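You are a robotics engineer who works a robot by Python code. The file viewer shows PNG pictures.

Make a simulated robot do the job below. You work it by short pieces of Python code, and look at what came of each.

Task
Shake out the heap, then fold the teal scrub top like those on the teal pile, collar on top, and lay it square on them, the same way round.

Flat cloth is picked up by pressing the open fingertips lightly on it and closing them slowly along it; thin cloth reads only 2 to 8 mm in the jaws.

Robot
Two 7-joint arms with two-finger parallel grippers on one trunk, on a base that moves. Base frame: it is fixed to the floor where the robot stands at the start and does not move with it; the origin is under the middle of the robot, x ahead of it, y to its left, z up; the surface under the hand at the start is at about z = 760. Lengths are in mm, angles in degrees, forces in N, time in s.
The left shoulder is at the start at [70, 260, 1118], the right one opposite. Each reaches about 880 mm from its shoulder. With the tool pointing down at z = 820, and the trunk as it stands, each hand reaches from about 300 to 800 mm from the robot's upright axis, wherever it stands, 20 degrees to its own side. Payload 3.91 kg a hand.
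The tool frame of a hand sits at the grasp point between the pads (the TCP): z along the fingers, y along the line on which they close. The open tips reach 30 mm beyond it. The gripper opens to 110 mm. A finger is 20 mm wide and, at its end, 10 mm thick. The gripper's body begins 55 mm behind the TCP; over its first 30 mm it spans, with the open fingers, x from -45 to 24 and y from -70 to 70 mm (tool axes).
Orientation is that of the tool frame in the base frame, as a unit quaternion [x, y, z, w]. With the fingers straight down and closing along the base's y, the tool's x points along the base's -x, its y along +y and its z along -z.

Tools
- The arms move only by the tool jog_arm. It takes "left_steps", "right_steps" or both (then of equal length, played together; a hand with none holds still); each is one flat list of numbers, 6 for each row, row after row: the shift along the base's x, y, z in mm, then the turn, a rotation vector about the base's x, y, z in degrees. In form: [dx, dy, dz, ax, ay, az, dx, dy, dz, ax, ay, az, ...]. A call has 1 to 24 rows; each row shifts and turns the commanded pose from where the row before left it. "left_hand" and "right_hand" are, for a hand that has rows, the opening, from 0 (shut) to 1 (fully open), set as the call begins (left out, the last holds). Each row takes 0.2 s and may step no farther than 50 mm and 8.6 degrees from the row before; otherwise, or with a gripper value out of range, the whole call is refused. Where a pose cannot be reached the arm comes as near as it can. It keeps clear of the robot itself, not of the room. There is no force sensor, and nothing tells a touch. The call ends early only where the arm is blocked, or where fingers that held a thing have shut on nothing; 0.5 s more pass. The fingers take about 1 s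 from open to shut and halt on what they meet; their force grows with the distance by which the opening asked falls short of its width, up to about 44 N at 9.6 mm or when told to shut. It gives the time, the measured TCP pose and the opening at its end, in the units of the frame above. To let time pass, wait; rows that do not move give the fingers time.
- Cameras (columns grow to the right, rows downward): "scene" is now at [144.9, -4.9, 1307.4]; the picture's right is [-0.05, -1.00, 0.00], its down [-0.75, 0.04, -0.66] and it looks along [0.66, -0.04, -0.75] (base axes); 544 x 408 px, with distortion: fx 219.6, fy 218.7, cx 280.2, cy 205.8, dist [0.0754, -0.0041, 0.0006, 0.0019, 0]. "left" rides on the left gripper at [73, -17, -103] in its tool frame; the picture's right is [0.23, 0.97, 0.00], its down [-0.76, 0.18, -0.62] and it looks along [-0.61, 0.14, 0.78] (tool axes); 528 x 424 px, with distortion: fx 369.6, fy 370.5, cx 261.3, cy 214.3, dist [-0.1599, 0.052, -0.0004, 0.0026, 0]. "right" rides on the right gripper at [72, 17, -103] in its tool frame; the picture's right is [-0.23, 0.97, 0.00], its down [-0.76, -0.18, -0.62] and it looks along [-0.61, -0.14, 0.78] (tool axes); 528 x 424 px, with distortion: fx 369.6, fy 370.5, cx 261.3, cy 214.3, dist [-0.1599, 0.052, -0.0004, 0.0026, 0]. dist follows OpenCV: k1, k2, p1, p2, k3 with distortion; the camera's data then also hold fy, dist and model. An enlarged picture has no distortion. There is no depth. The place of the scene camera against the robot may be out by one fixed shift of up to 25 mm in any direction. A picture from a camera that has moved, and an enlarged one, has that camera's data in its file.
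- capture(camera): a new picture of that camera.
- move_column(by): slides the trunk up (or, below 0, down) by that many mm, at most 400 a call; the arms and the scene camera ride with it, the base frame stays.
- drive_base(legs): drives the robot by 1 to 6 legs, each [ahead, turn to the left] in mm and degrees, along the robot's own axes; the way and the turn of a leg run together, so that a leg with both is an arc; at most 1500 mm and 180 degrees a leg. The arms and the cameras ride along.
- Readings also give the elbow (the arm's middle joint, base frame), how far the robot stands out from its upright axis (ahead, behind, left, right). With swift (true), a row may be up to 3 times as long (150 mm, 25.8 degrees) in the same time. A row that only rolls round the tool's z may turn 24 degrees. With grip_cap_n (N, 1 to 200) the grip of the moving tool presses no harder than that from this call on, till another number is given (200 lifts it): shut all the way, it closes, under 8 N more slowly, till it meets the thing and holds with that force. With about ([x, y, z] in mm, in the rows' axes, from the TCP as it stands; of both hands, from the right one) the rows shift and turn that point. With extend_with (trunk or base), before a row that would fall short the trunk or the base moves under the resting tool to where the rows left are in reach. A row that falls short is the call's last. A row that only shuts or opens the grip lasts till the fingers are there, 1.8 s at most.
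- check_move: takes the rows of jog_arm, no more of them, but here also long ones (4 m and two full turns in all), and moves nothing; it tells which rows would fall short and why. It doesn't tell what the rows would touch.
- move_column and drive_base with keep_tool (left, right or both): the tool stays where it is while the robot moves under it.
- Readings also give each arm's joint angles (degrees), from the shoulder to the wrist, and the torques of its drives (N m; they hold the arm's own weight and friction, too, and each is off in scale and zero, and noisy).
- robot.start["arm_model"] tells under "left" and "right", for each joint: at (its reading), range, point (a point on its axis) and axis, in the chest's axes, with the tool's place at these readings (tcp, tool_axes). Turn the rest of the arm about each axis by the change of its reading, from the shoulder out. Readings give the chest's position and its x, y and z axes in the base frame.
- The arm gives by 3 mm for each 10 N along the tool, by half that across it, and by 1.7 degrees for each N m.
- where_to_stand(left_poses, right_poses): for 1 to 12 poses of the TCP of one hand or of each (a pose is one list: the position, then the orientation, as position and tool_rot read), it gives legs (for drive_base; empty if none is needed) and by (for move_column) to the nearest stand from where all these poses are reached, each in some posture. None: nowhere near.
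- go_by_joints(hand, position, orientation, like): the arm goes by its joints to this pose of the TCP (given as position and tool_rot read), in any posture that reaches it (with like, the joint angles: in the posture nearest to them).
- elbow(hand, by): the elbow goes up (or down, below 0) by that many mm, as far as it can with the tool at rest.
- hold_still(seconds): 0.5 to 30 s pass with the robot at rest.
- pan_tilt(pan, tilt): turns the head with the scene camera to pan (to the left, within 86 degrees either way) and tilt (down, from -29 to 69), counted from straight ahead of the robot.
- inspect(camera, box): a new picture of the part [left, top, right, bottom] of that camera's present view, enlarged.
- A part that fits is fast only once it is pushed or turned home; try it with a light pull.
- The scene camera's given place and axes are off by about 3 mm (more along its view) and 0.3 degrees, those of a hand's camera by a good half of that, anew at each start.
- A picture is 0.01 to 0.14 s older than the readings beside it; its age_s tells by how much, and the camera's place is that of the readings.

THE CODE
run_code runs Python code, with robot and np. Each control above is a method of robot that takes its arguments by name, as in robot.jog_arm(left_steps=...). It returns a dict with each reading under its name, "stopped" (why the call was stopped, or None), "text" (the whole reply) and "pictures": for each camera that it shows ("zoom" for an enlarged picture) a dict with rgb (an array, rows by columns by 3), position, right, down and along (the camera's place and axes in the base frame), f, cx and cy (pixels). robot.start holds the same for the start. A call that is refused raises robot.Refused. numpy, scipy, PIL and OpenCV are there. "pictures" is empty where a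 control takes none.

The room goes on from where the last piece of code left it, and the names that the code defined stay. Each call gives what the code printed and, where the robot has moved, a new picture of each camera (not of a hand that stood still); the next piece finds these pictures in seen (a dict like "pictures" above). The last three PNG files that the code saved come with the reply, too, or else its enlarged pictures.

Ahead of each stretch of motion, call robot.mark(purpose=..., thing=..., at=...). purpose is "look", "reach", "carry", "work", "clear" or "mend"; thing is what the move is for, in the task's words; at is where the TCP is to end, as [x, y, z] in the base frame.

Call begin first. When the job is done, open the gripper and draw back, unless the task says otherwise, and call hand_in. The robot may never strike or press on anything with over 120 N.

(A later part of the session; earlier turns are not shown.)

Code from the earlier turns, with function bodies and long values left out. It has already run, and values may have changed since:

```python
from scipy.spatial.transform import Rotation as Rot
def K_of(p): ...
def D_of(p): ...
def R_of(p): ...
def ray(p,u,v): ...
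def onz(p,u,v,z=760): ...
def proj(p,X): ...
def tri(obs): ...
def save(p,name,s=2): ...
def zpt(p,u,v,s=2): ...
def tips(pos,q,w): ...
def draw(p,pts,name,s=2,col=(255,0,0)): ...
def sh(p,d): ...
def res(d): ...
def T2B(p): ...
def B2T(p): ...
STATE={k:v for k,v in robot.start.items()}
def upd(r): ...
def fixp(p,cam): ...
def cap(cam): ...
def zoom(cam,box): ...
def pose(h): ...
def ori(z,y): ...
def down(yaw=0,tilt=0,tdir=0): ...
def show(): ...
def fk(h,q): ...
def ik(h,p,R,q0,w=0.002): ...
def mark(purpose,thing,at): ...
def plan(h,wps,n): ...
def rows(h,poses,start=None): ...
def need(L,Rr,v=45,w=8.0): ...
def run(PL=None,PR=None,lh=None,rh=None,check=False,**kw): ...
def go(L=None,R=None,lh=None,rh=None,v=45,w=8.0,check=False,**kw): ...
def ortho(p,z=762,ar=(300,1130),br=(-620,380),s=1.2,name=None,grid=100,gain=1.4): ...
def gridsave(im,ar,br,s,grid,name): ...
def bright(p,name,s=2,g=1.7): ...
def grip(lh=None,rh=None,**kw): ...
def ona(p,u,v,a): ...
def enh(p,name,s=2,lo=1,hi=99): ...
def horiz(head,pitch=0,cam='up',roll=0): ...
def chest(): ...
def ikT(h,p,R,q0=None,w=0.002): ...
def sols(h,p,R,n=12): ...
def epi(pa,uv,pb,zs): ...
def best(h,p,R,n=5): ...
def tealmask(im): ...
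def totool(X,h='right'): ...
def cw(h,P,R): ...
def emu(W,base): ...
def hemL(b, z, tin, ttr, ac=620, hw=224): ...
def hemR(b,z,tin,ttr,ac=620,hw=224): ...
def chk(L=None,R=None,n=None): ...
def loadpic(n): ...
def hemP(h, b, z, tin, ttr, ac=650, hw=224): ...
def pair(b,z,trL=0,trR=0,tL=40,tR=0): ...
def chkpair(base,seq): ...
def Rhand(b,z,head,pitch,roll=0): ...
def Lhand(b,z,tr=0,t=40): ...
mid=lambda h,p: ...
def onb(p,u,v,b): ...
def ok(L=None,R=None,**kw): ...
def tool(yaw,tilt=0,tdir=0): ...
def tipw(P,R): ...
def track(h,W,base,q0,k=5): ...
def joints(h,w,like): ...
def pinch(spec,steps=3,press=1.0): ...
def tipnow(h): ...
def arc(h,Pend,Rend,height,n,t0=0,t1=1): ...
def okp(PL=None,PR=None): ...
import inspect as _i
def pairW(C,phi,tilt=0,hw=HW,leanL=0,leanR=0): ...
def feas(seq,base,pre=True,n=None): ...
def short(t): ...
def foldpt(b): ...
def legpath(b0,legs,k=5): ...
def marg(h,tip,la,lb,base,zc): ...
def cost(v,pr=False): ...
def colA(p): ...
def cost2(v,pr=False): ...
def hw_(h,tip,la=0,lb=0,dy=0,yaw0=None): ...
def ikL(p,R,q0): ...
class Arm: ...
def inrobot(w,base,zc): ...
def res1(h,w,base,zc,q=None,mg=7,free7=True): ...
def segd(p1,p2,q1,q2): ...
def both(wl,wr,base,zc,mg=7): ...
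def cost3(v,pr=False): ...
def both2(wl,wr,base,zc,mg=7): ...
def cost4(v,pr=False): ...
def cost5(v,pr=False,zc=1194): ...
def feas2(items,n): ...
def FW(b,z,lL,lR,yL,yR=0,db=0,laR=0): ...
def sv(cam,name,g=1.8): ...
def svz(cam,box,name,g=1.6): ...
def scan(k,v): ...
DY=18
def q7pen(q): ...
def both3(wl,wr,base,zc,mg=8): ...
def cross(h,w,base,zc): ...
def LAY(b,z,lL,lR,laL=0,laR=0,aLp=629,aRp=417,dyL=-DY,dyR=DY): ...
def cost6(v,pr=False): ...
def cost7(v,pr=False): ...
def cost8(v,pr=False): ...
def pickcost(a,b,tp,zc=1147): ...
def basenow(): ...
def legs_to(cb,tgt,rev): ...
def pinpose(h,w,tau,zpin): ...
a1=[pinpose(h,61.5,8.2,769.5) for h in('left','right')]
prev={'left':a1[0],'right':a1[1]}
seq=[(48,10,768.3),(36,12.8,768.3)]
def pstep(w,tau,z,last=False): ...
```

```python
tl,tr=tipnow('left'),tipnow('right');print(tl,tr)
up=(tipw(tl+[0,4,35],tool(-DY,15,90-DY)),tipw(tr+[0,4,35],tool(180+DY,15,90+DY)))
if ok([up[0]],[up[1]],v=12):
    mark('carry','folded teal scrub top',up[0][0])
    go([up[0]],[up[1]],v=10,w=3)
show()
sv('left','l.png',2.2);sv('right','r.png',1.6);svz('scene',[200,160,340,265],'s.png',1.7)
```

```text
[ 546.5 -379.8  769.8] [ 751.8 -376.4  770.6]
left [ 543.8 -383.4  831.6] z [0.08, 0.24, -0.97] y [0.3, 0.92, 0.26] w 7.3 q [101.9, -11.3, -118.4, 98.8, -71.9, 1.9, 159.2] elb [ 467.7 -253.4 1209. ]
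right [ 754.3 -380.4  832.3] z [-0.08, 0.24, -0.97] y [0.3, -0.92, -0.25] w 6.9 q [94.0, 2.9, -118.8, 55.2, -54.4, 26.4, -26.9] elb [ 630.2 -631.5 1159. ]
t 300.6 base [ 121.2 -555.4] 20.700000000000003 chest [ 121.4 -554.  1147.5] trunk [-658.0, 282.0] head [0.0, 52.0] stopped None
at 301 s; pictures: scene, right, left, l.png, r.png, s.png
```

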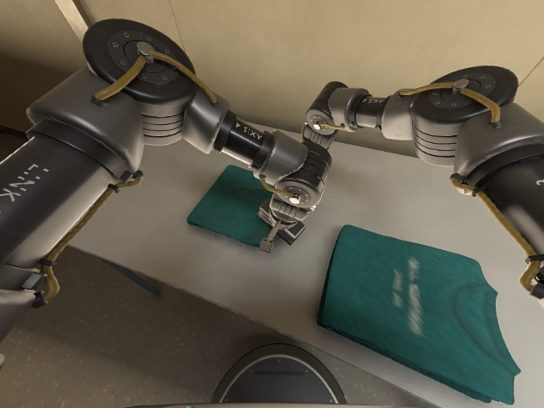

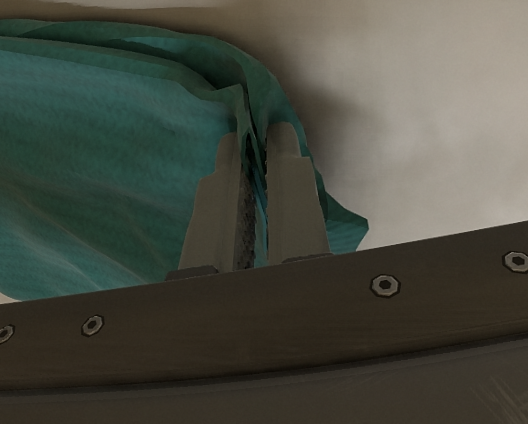

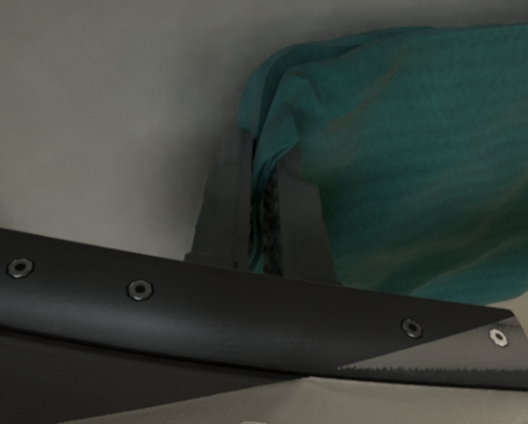

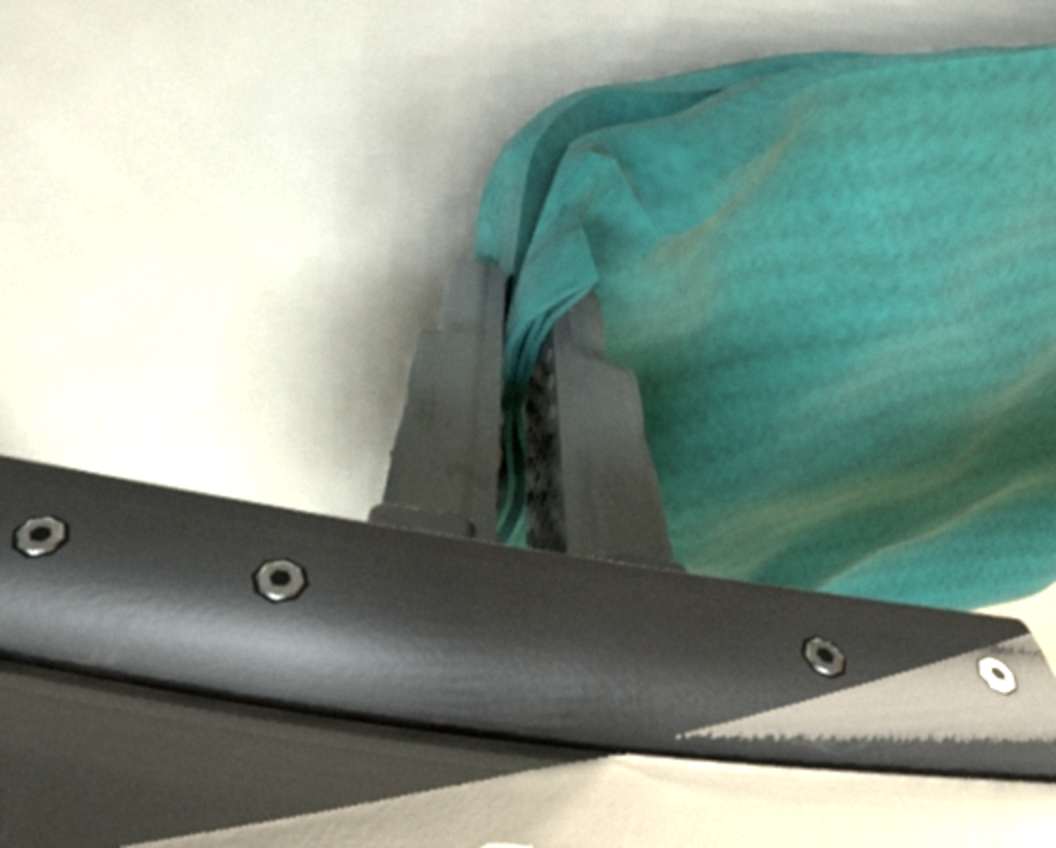

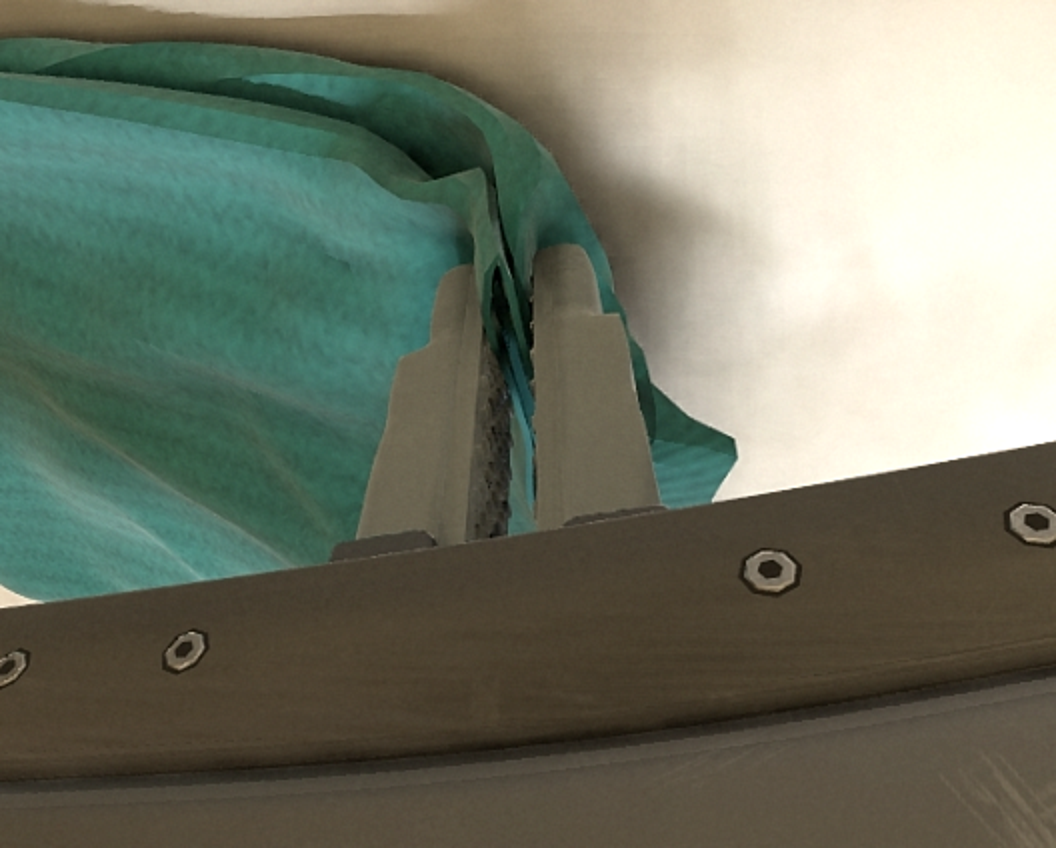

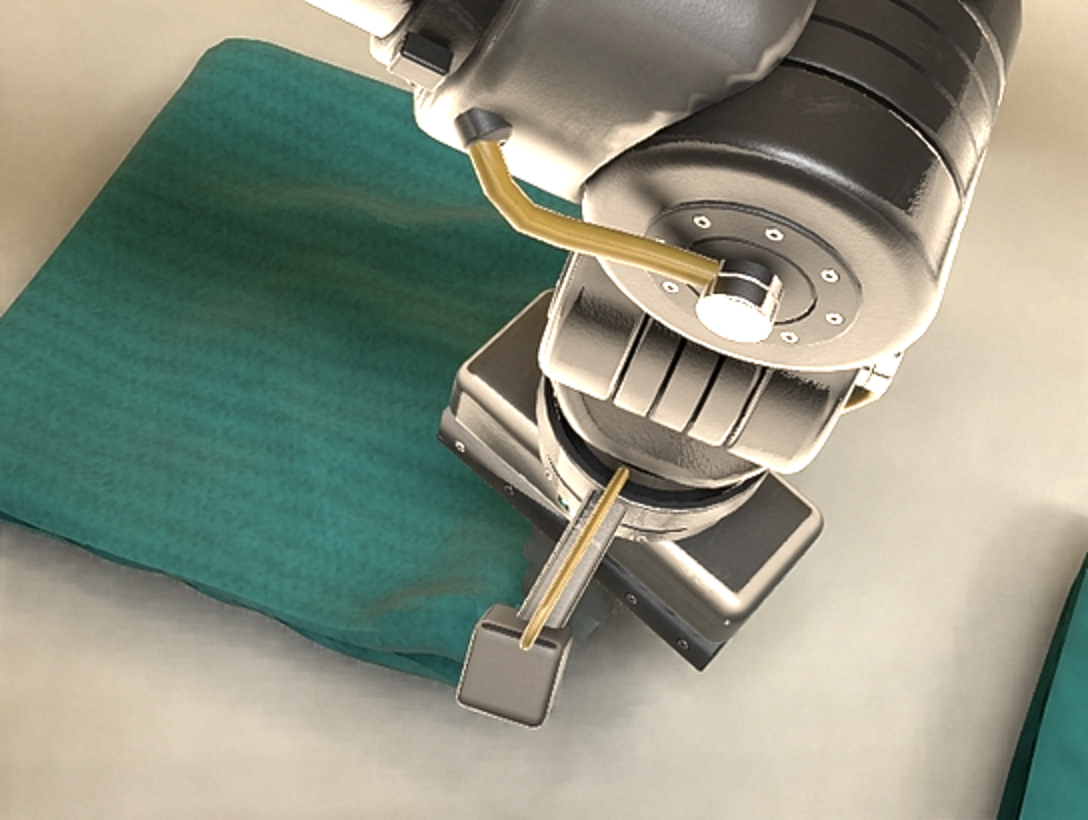

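```python
G0=(cap('left'),cap('right'))
aL,aR=546.5,751.8
def UP(b,z,l): return (tipw([aL,b-1.5,z],tool(-DY,l,90-DY)),tipw([aR,b+1.5,z],tool(180+DY,l,90+DY)))
W=[UP(-350,880,14),UP(-335,980,12)]
if ok([w[0] for w in W],[w[1] for w in W],v=22):
    go([w[0] for w in W],[w[1] for w in W],v=20,w=4)
show()
sv('left','l.png',2.0);sv('right','r.png',1.6);svz('scene',[170,110,390,275],'s.png',1.7)
```

```text
left [ 544.4 -342.4 1009.7] z [0.07, 0.2, -0.98] y [0.3, 0.93, 0.21] w 7.3 q [126.2, -1.2, -113.8, 105.9, -68.9, 23.4, 154.0] elb [ 399.9 -209.6 1360. ]
right [ 753.3 -338.8 1010.2] z [-0.06, 0.2, -0.98] y [0.3, -0.93, -0.21] w 6.9 q [110.6, -9.4, -126.5, 40.7, -65.2, 49.9, -29.6] elb [ 577.  -568.1 1260. ]
t 303.5 base [ 121.2 -555.4] 20.700000000000003 chest [ 120.8 -553.8 1147.5] trunk [-658.0, 282.0] head [0.0, 52.0] stopped None
at 304 s; pictures: scene, right, left, l.png, r.png, s.png
```

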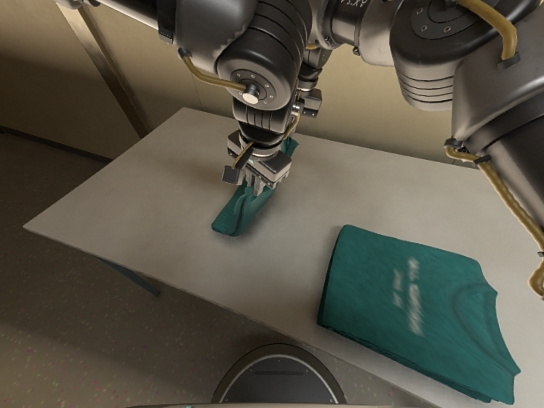

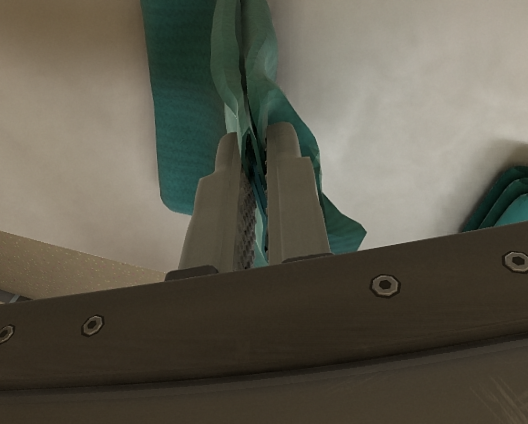

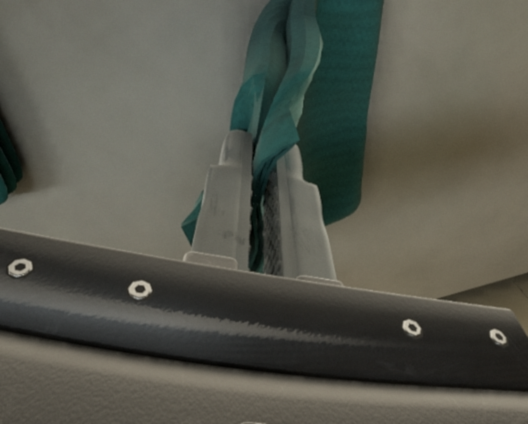

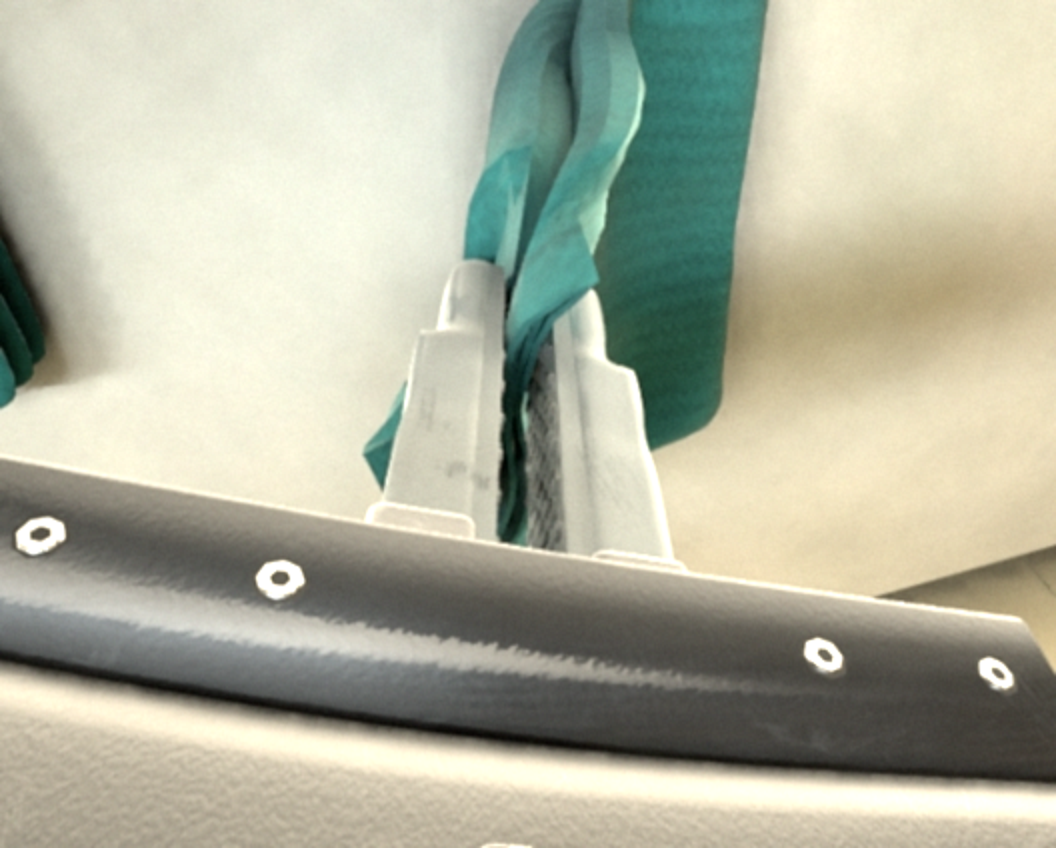

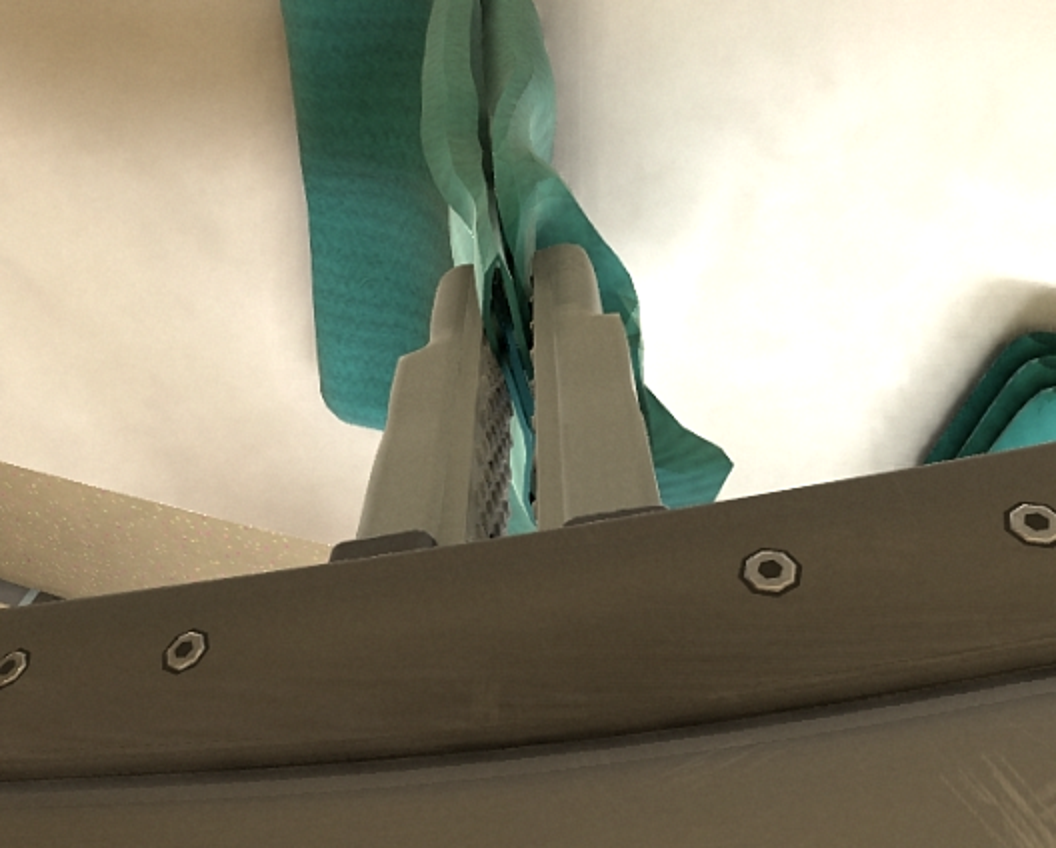

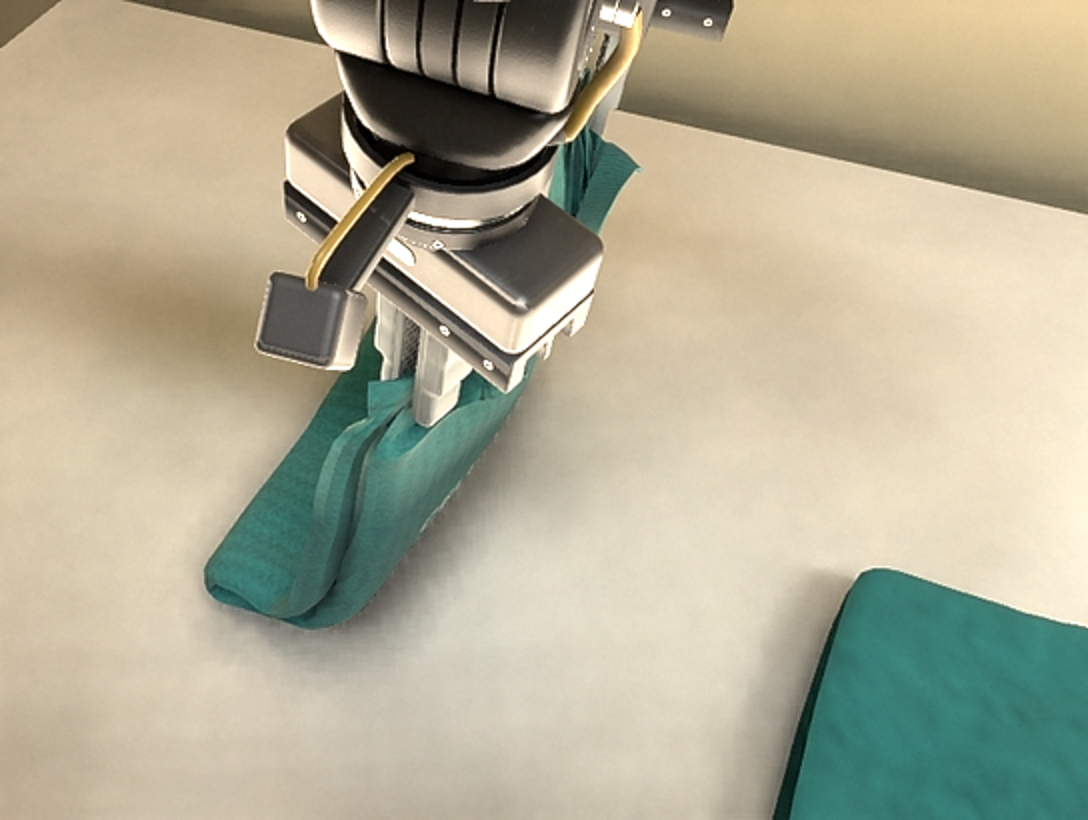

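```python
HW=102.7
def PD(C,phi,lean,outL=0,outR=0,dyL=-DY,dyR=DY,leanR=None,dzL=0):
    """pair holding the packet: C tip centre, phi heading R->L, lean: fingers toward heading phi-90 (lean>0) about the pair axis"""
    C=np.array(C,float);Rz=Rot.from_euler('z',phi-180,degrees=True);out=[]
    for h,sg,o,dy,ln in(('left',-1,outL,dyL,lean),('right',1,outR,dyR,lean if leanR is None else leanR)):
        p,R=hw_(h,(sg*HW,0,dzL*(-sg)/2),sg*o,ln,dy)
        out.append((C+Rz.apply(p),Rz*R))
    return tuple(out)
w=PD((523,-548,1100),0,-42);print(w[0][0],w[0][1].apply([0,0,1]),w[1][0],w[1][1].apply([1,0,0]))
w=LAY(-548,1100,42,42,aLp=625.7,aRp=420.3);print(w[0][0],w[0][1].apply([0,0,1]),w[1][0],w[1][1].apply([1,0,0]))
zt=1237
B1=(121.2,-555.4,20.7,zt);B2=(195,-470,-51,zt)
def rob2T(xy,B): t=np.radians(B[2]);return np.array([B[0]+xy[0]*np.cos(t)-xy[1]*np.sin(t),B[1]+xy[0]*np.sin(t)+xy[1]*np.cos(t)])
c0=PD((649,-335,1070),180,12,-3,-3)
c1a=PD((610,-335,1130),160,8);c1=PD(np.r_[rob2T((460,60),B1),1150],126,0)
c1_2=PD(np.r_[rob2T((460,60),B2),1150],126-71.7,0)
print(rob2T((460,60),B1),rob2T((460,60),B2))
c2a=PD((540,-650,1150),27,-20);c2=PD((523,-548,1125),0,-42)
l0=PD((523,-548,1100),0,-42);l1=PD((523,-700,975),0,-33,3);l2=PD((523,-838,828),0,-22,6);l3=PD((523,-880,850),0,-18,6)
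items=[(c0,B1),(c1a,B1),(c1,B1),(c2a,B2),(c2,B2),(l0,B2),(l1,B2),(l2,B2),(l3,B2)]
print(feas2(items,[1,2,3,3,4,1,4,4,2]))
for w,b in items:
    el,er,dd,ql,qr=both(w[0],w[1],b,zt,4);print(round(el),round(er),round(dd),round(cross('right',w[1],b,zt)),ql.round(),qr.round())
```

```text
[ 625.7 -568.1 1122.3] [-0.   0.7 -0.7] [ 420.3 -568.1 1122.3] [-1.  -0.2 -0.2]
[ 625.7 -568.1 1122.3] [ 0.   0.7 -0.7] [ 420.3 -568.1 1122.3] [-1.  -0.2 -0.2]
[ 530.3 -336.7] [ 531.1 -789.7]
left hand would fall short: row 24 (row 24: joint 2, 3 at its end (1 is at the shoulder); short by 24.0 mm and 2.0 degrees; the last pose is in reach with the trunk moved by 50.0 mm; with extend_with the robot looks for a place from which the rows are in reach)
0 0 154 18 [ 120.    1. -106.  104.  -80.   21.  151.] [ 109.   -9. -120.   37.  -73.   44.  -36.]
0 0 182 21 [ 127.   11. -102.  111.  -80.   28.  129.] [ 117.    0. -107.   64.  -79.   30.   -3.]
0 0 202 28 [128.  25. -99. 118. -80.  33.  90.] [ 125.    5. -102.   93.  -80.   34.   54.]
0 0 193 41 [ 136.   31. -118.  117.  -80.   52.   46.] [118.  -2. -85. 100. -77.  45. 105.]
0 0 164 50 [ 135.   14. -132.  121.  -80.   57.   19.] [100.  -1. -77. 122. -51.  23. 160.]
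0 0 169 50 [ 130.   15. -131.  122.  -80.   53.   22.] [ 98.  -1. -79. 123. -52.  20. 158.]
0 0 163 32 [ 111.    1. -131.   91.  -80.   41.   16.] [ 91.  12. -93. 116. -60.  19. 129.]
0 0 137 20 [  86.  -19. -141.   36.  -80.   37.   -4.] [  84.   16. -108.   95.  -61.   11.  100.]
9 0 137 17 [  90.  -19. -143.   40.  -72.   41.    2.] [  88.   17. -108.   94.  -63.   13.   98.]
at 304 s; pictures: scene
```

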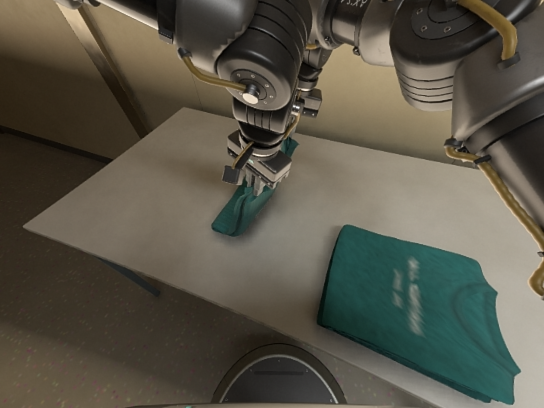

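```python
mark('carry','folded teal scrub top',PD((523,-548,1100),0,-42)[0][0])
r=upd(robot.move_column(by=95));print(r['stopped'])
c1z=PD((642,-335,1105),176,11,-2,-2);c1a=PD((605,-335,1145),158,8);c1=PD(np.r_[rob2T((460,60),B1),1165],126,0)
W=[c1z,c1a,c1]
if ok([w[0] for w in W],[w[1] for w in W],v=20,w=3.5):
    go([w[0] for w in W],[w[1] for w in W],v=18,w=3.2)
show()
sv('left','l.png',1.8);sv('right','r.png',1.5);svz('scene',[130,60,410,290],'s.png',1.6)
```

```text
None
left [ 469.2 -253.8 1195.2] z [-0.0, 0.0, -1.0] y [0.95, 0.31, -0.0] w 7.1 q [139.0, 22.3, -114.4, 118.2, -64.7, 37.6, 92.0] elb [ 283.8  -89.3 1507. ]
right [ 589.7 -419.3 1195.9] z [0.0, -0.0, -1.0] y [-0.59, -0.81, 0.0] w 6.9 q [131.9, 3.8, -110.7, 94.4, -69.2, 40.3, 56.9] elb [ 548.4 -667.3 1488. ]
t 310.1 base [ 121.2 -555.4] 20.700000000000003 chest [ 121.2 -553.8 1242.8] trunk [-753.0, 187.0] head [0.0, 52.0] stopped None
at 311 s; pictures: scene, right, left, l.png, r.png, s.png
```

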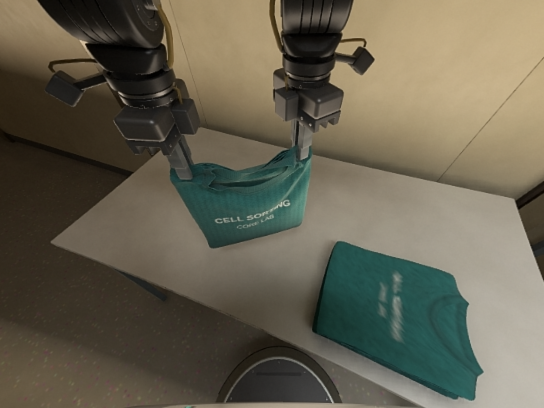

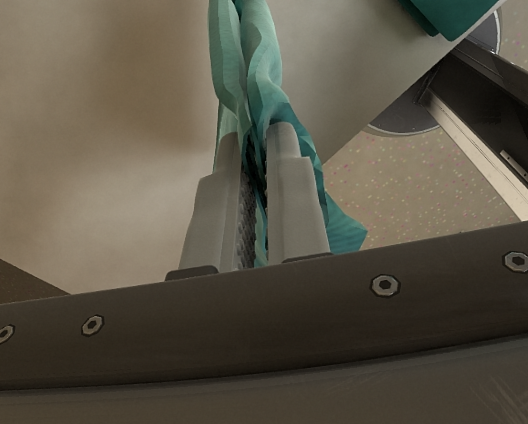

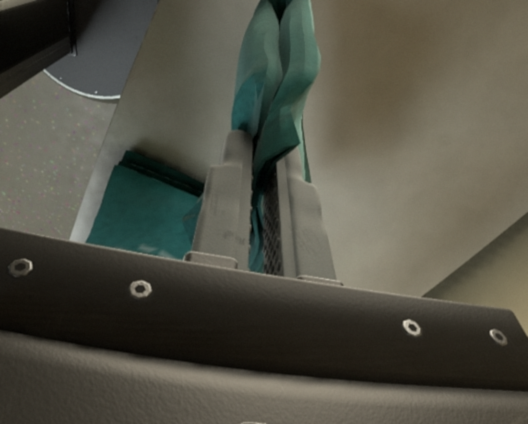

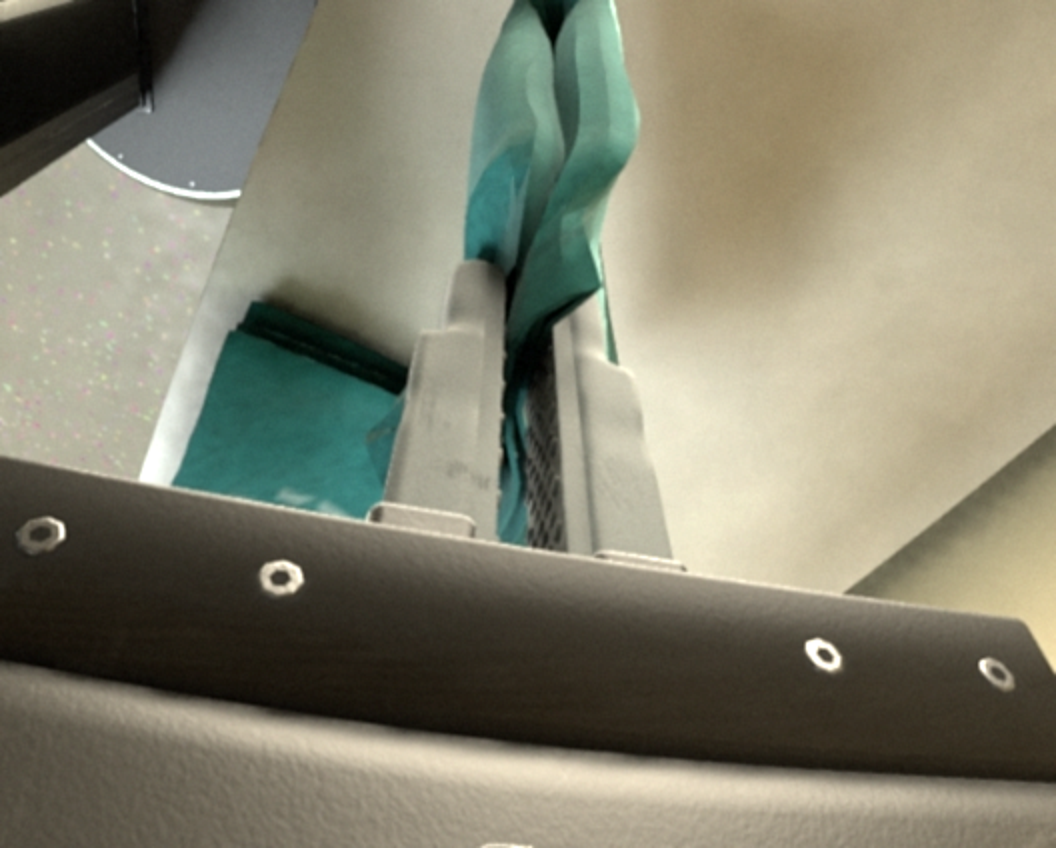

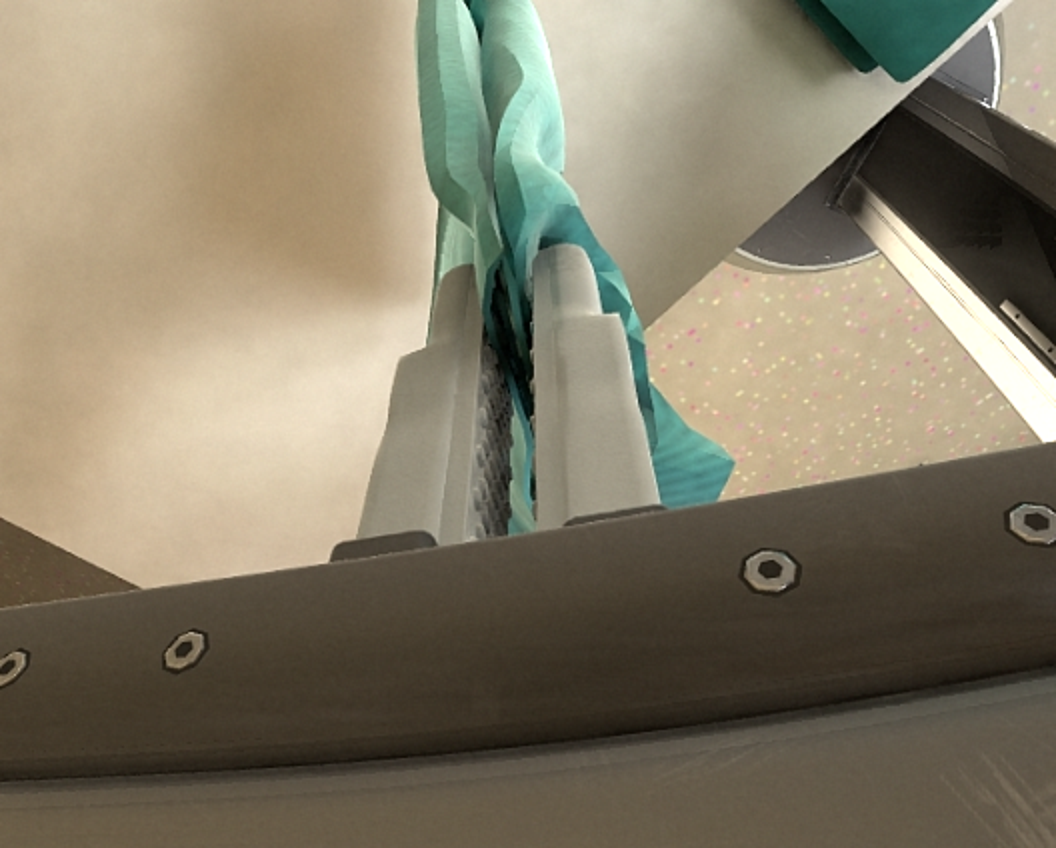

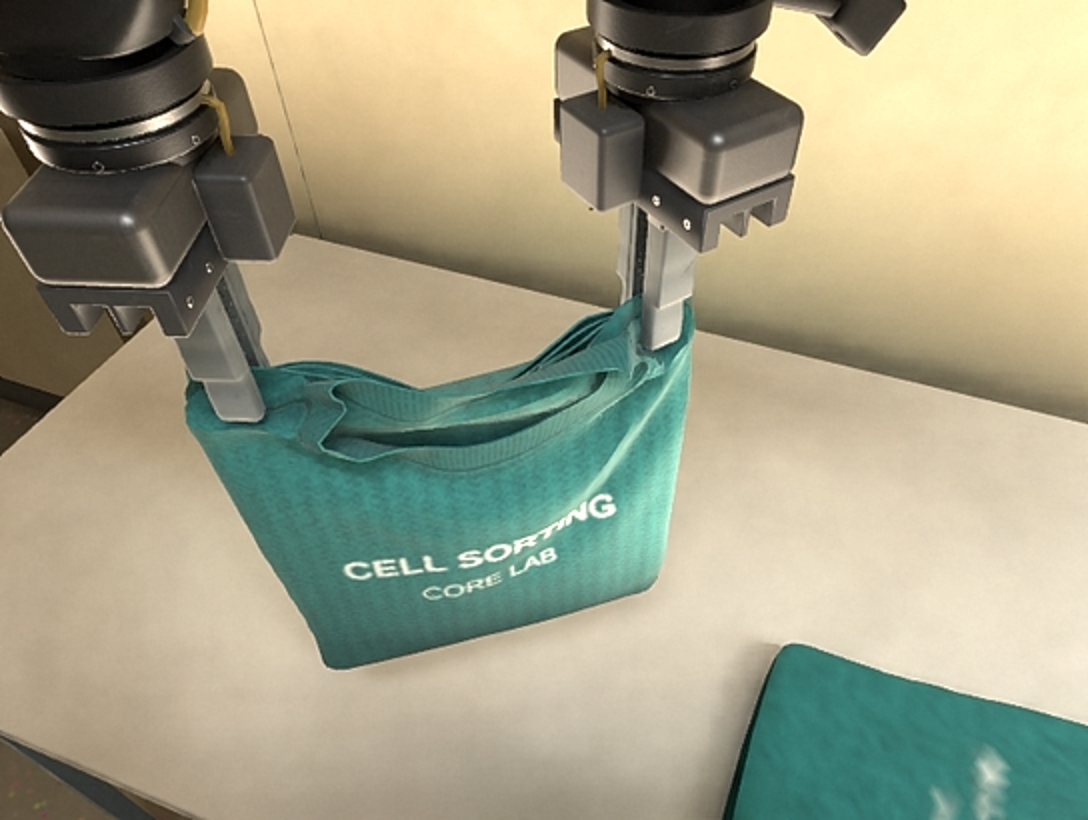

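```python
z=zoom('scene',[130,60,410,290])
tl,tr=tipnow('left'),tipnow('right');u=(tl-tr);u[2]=0;u/=np.linalg.norm(u);n=np.array([u[1],-u[0],0]);C=(tl+tr)/2
def onplane(p,uv,P0,n):
    d=ray(p,*uv) if ray.__code__.co_argcount==3 else ray(p,uv)
    d=np.array(d).ravel()[-3:];t=(P0-p['position'])@n/(d@n);return p['position']+t*d
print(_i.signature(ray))
for nm,uv in(('bl',(332/2,666/2)),('br',(650/2,592/2)),('mid',(500/2,628/2)),('tl',(187/2,412/2)),('tr',(692/2,310/2)),('tipL',(243/2,421/2)),('tipR',(662/2,348/2))):
    X=onplane(z,uv,C-n*10,n);print(nm,((X-C)@u).round(),X[2].round())
print(tl,tr)
```

```text
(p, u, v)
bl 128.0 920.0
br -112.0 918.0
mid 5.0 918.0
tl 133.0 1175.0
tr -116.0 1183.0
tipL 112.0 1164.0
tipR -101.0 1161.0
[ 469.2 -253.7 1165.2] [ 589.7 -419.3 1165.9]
at 311 s; pictures: 527_zoom.png
```

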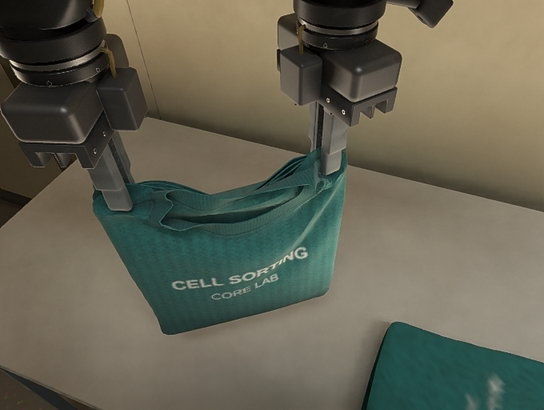

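```python
cb=basenow();B2=(200,-474,-52)
legs=legs_to(cb,B2,False);print(legs,np.round(legpath(cb,legs)[-1]))
mark('carry','folded teal scrub top',PD((523,-548,1120),0,-42)[0][0])
r=upd(robot.drive_base(legs=legs));print(r['stopped'])
show();print(tipnow('left'),tipnow('right'))
sv('scene','s.png',1.4)
```

```text
[[0, 25.23879770577836], [113.24283533949398, 0], [0, -97.93879770577837]] [ 200. -474.  -52.]
None
left [ 594.5 -707.9 1195.7] z [-0.0, 0.0, -1.0] y [0.59, -0.8, -0.0] w 7.1 q [138.9, 22.3, -114.4, 117.9, -64.9, 37.9, 91.8] elb [ 691.8 -480.4 1506. ]
right [ 474.7 -874.5 1195.2] z [0.0, -0.0, -1.0] y [-0.95, 0.31, -0.0] w 6.7 q [131.8, 4.0, -110.5, 94.7, -69.2, 39.8, 57.4] elb [ 224.9 -913.7 1488. ]
t 318.0 base [ 201.5 -472.5] -51.3 chest [ 200.1 -471.4 1242.8] trunk [-753.0, 187.0] head [0.0, 52.0] stopped None
[ 594.5 -707.8 1165.7] [ 474.7 -874.7 1165.2]
at 318 s; pictures: scene, right, left, s.png
```

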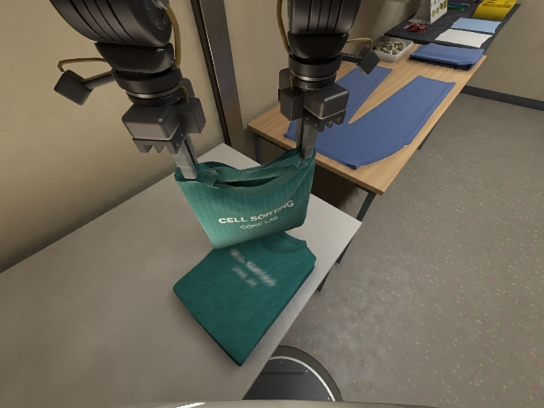

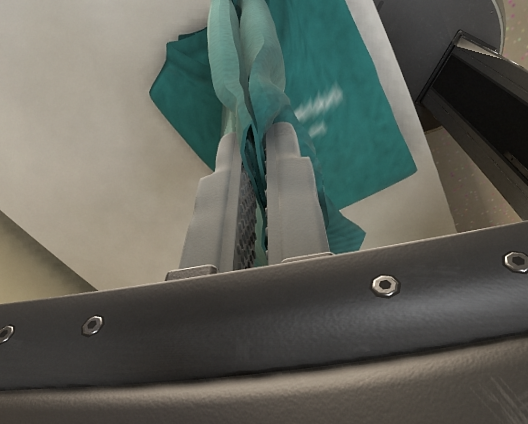

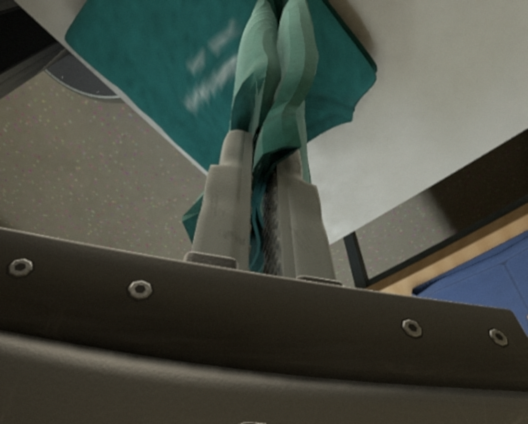

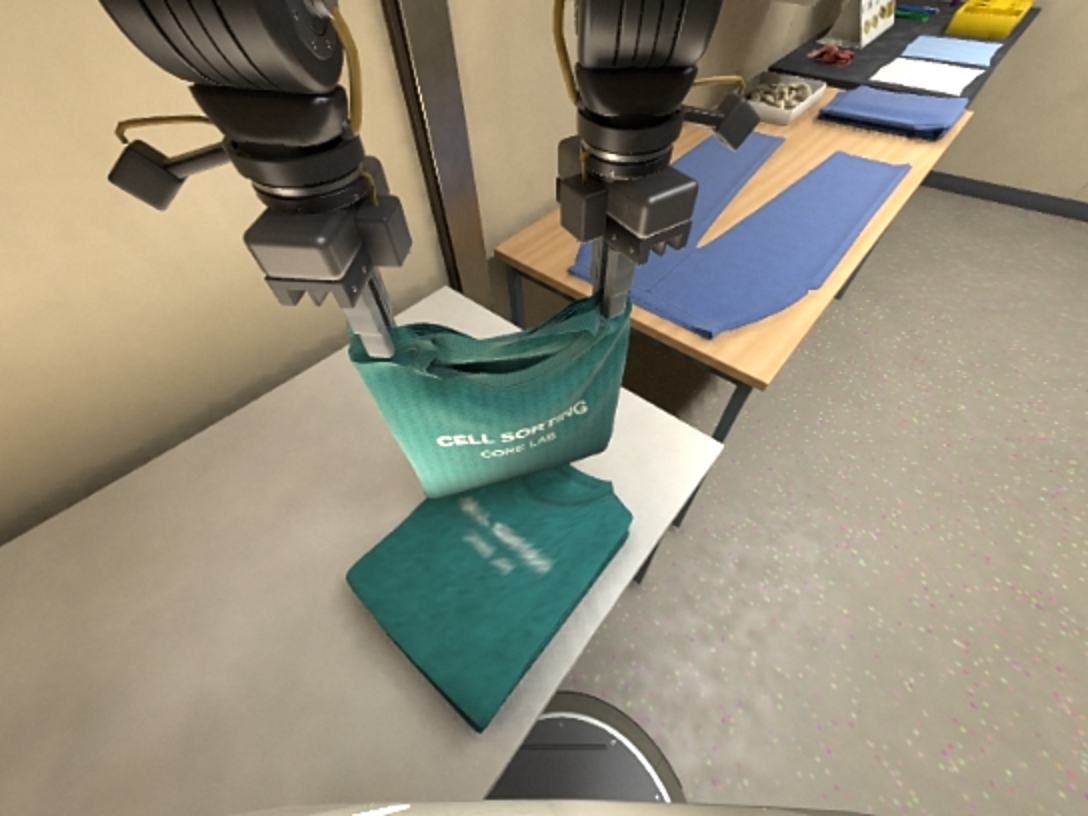

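```python
REF=zoom('scene',[130,200,390,395]);REFs=cap('scene');REFl=cap('left');REFr=cap('right')
ortho(REF,812,(340,720),(-930,-500),2.4,'o1.png',25,1.5)
ortho(REFr,812,(340,720),(-930,-500),2.4,'o2.png',25,1.3)
ortho(REFl,812,(340,720),(-930,-500),2.4,'z1.png',25,1.8)
```

```text
at 319 s; pictures: o1.png, o2.png, z1.png
```

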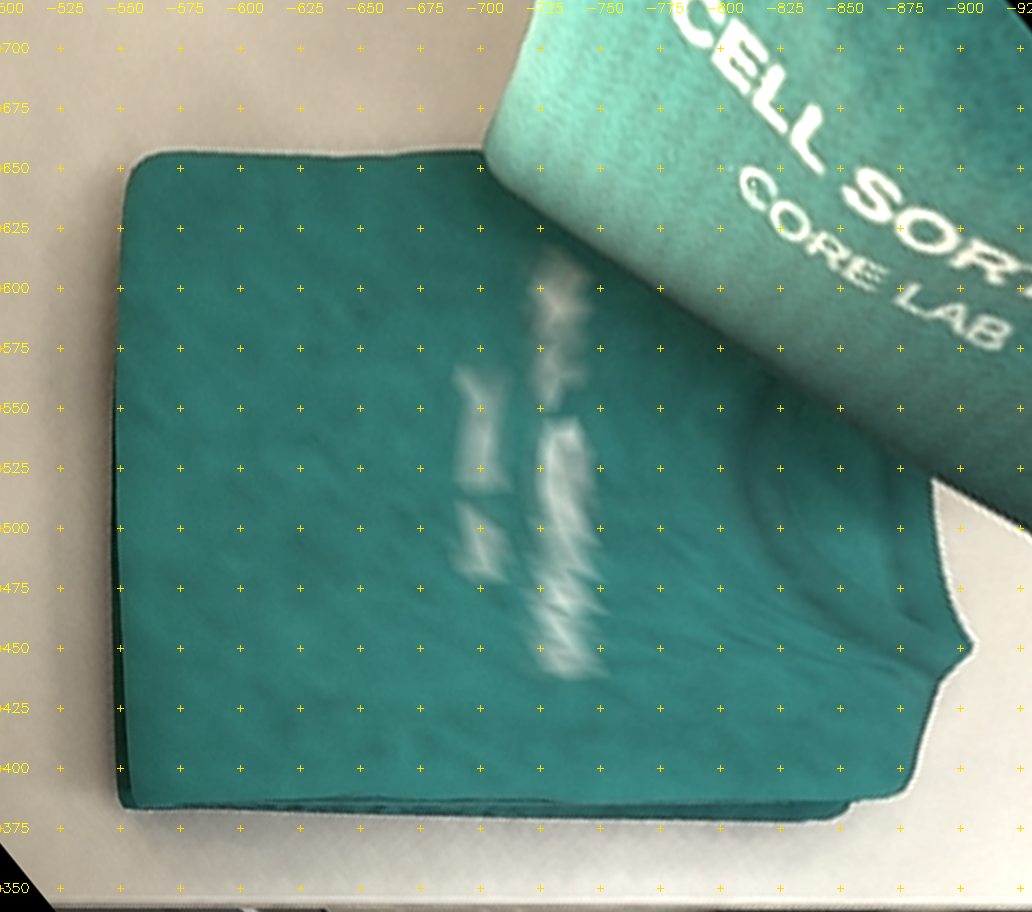

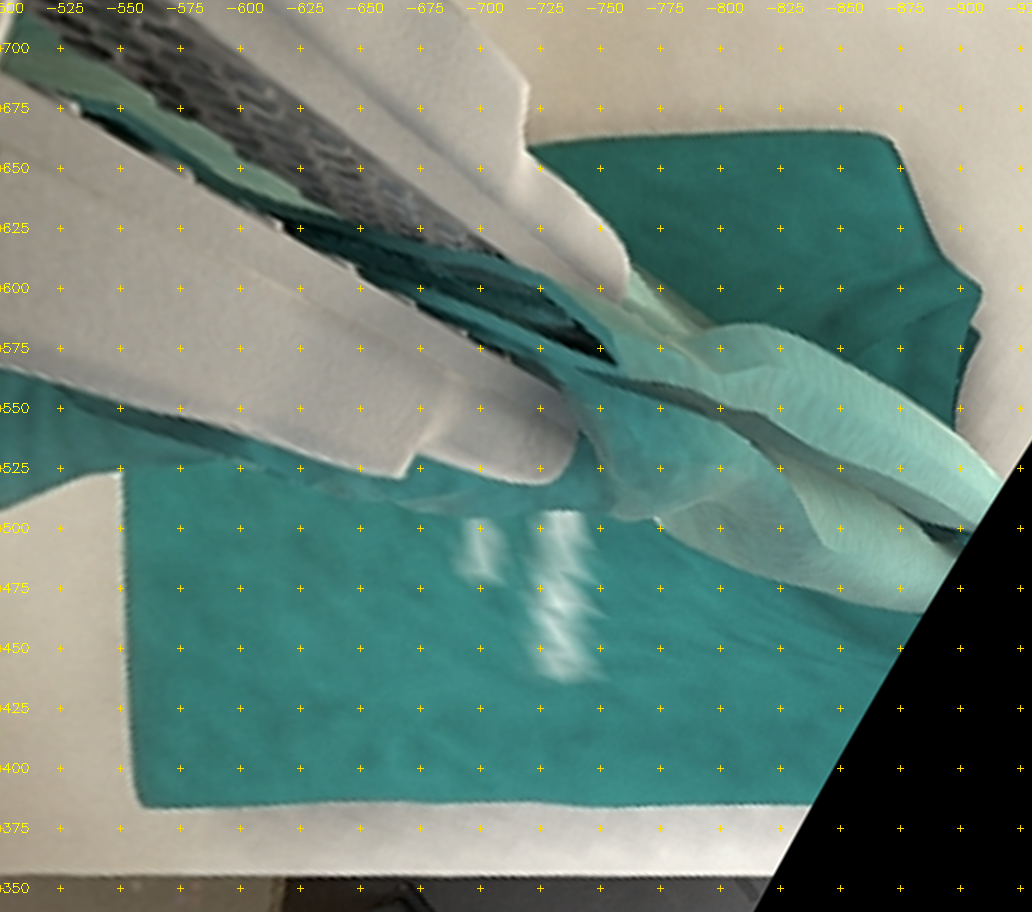

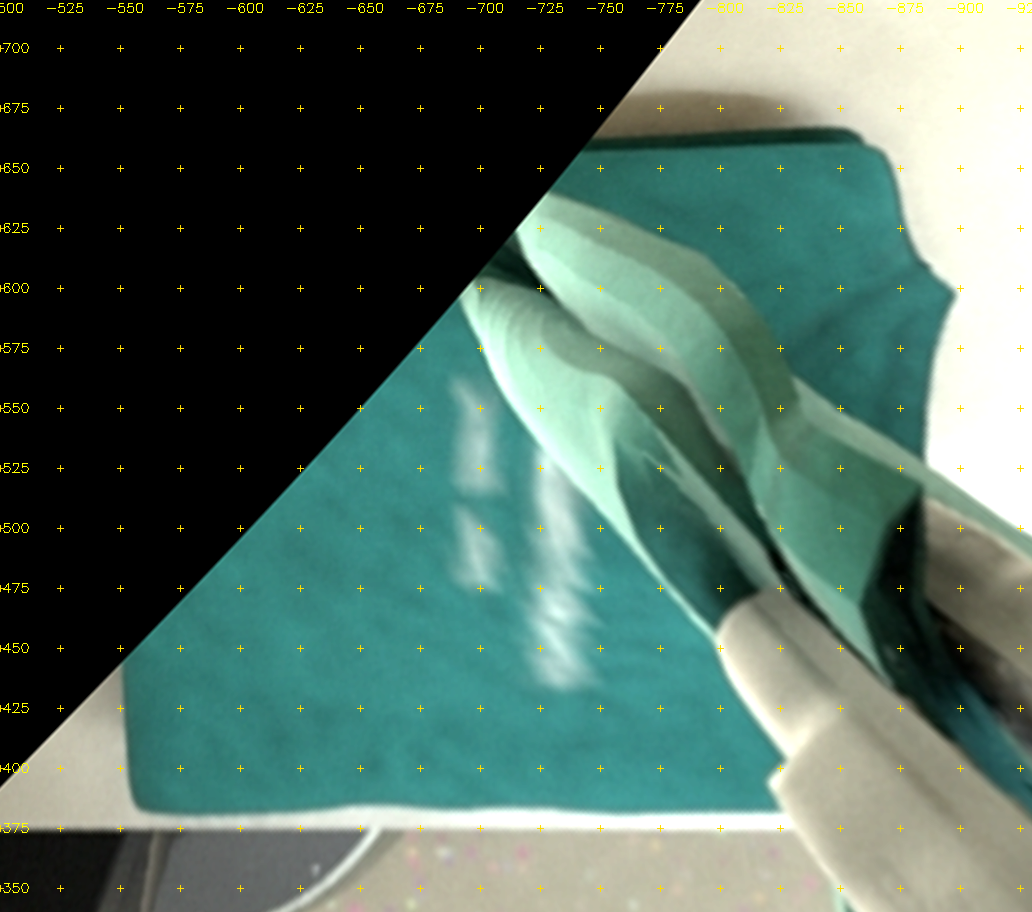

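```python
def LW(b,z,ln,a=523,phi=0,outL=0,lnR=None): return PD((a,b,z),phi,-ln,outL,leanR=-(ln if lnR is None else lnR))
c2a=PD((540,-670,1160),27,-18);c2=LW(-548,1145,40)
rest=[LW(-548,1115,40),LW(-700,985,30,outL=3),LW(-856,830,15,outL=7,lnR=22),LW(-890,850,8,outL=7,lnR=15)]
W=[c2a,c2]
print(ok([w[0] for w in W+rest],[w[1] for w in W+rest],v=40,w=8))
if ok([w[0] for w in W],[w[1] for w in W],v=20,w=4):
    mark('carry','folded teal scrub top',c2[0][0])
    go([w[0] for w in W],[w[1] for w in W],v=17,w=4)
show();print(tipnow('left'),tipnow('right'))
sv('scene','s.png',1.4);sv('left','l.png',1.8);sv('right','r.png',1.4)
```

```text
True
left [ 626.1 -567.5 1167.8] z [0.0, 0.64, -0.77] y [-0.31, -0.73, -0.61] w 6.9 q [140.5, 12.8, -136.0, 122.9, -73.7, 58.7, 20.1] elb [ 654.  -521.2 1516.9]
right [ 420.  -567.7 1168.1] z [0.01, 0.64, -0.77] y [-0.31, 0.73, 0.61] w 6.7 q [102.7, -1.4, -74.1, 122.7, -53.6, 24.5, 162.3] elb [ 301.6 -950.5 1334. ]
t 322.9 base [ 201.5 -472.5] -51.2 chest [ 199.4 -471.8 1243. ] trunk [-753.0, 187.0] head [0.0, 52.0] stopped None
[ 626.2 -548.2 1144.8] [ 420.2 -548.5 1145.1]
at 324 s; pictures: scene, right, left, s.png, l.png, r.png
```

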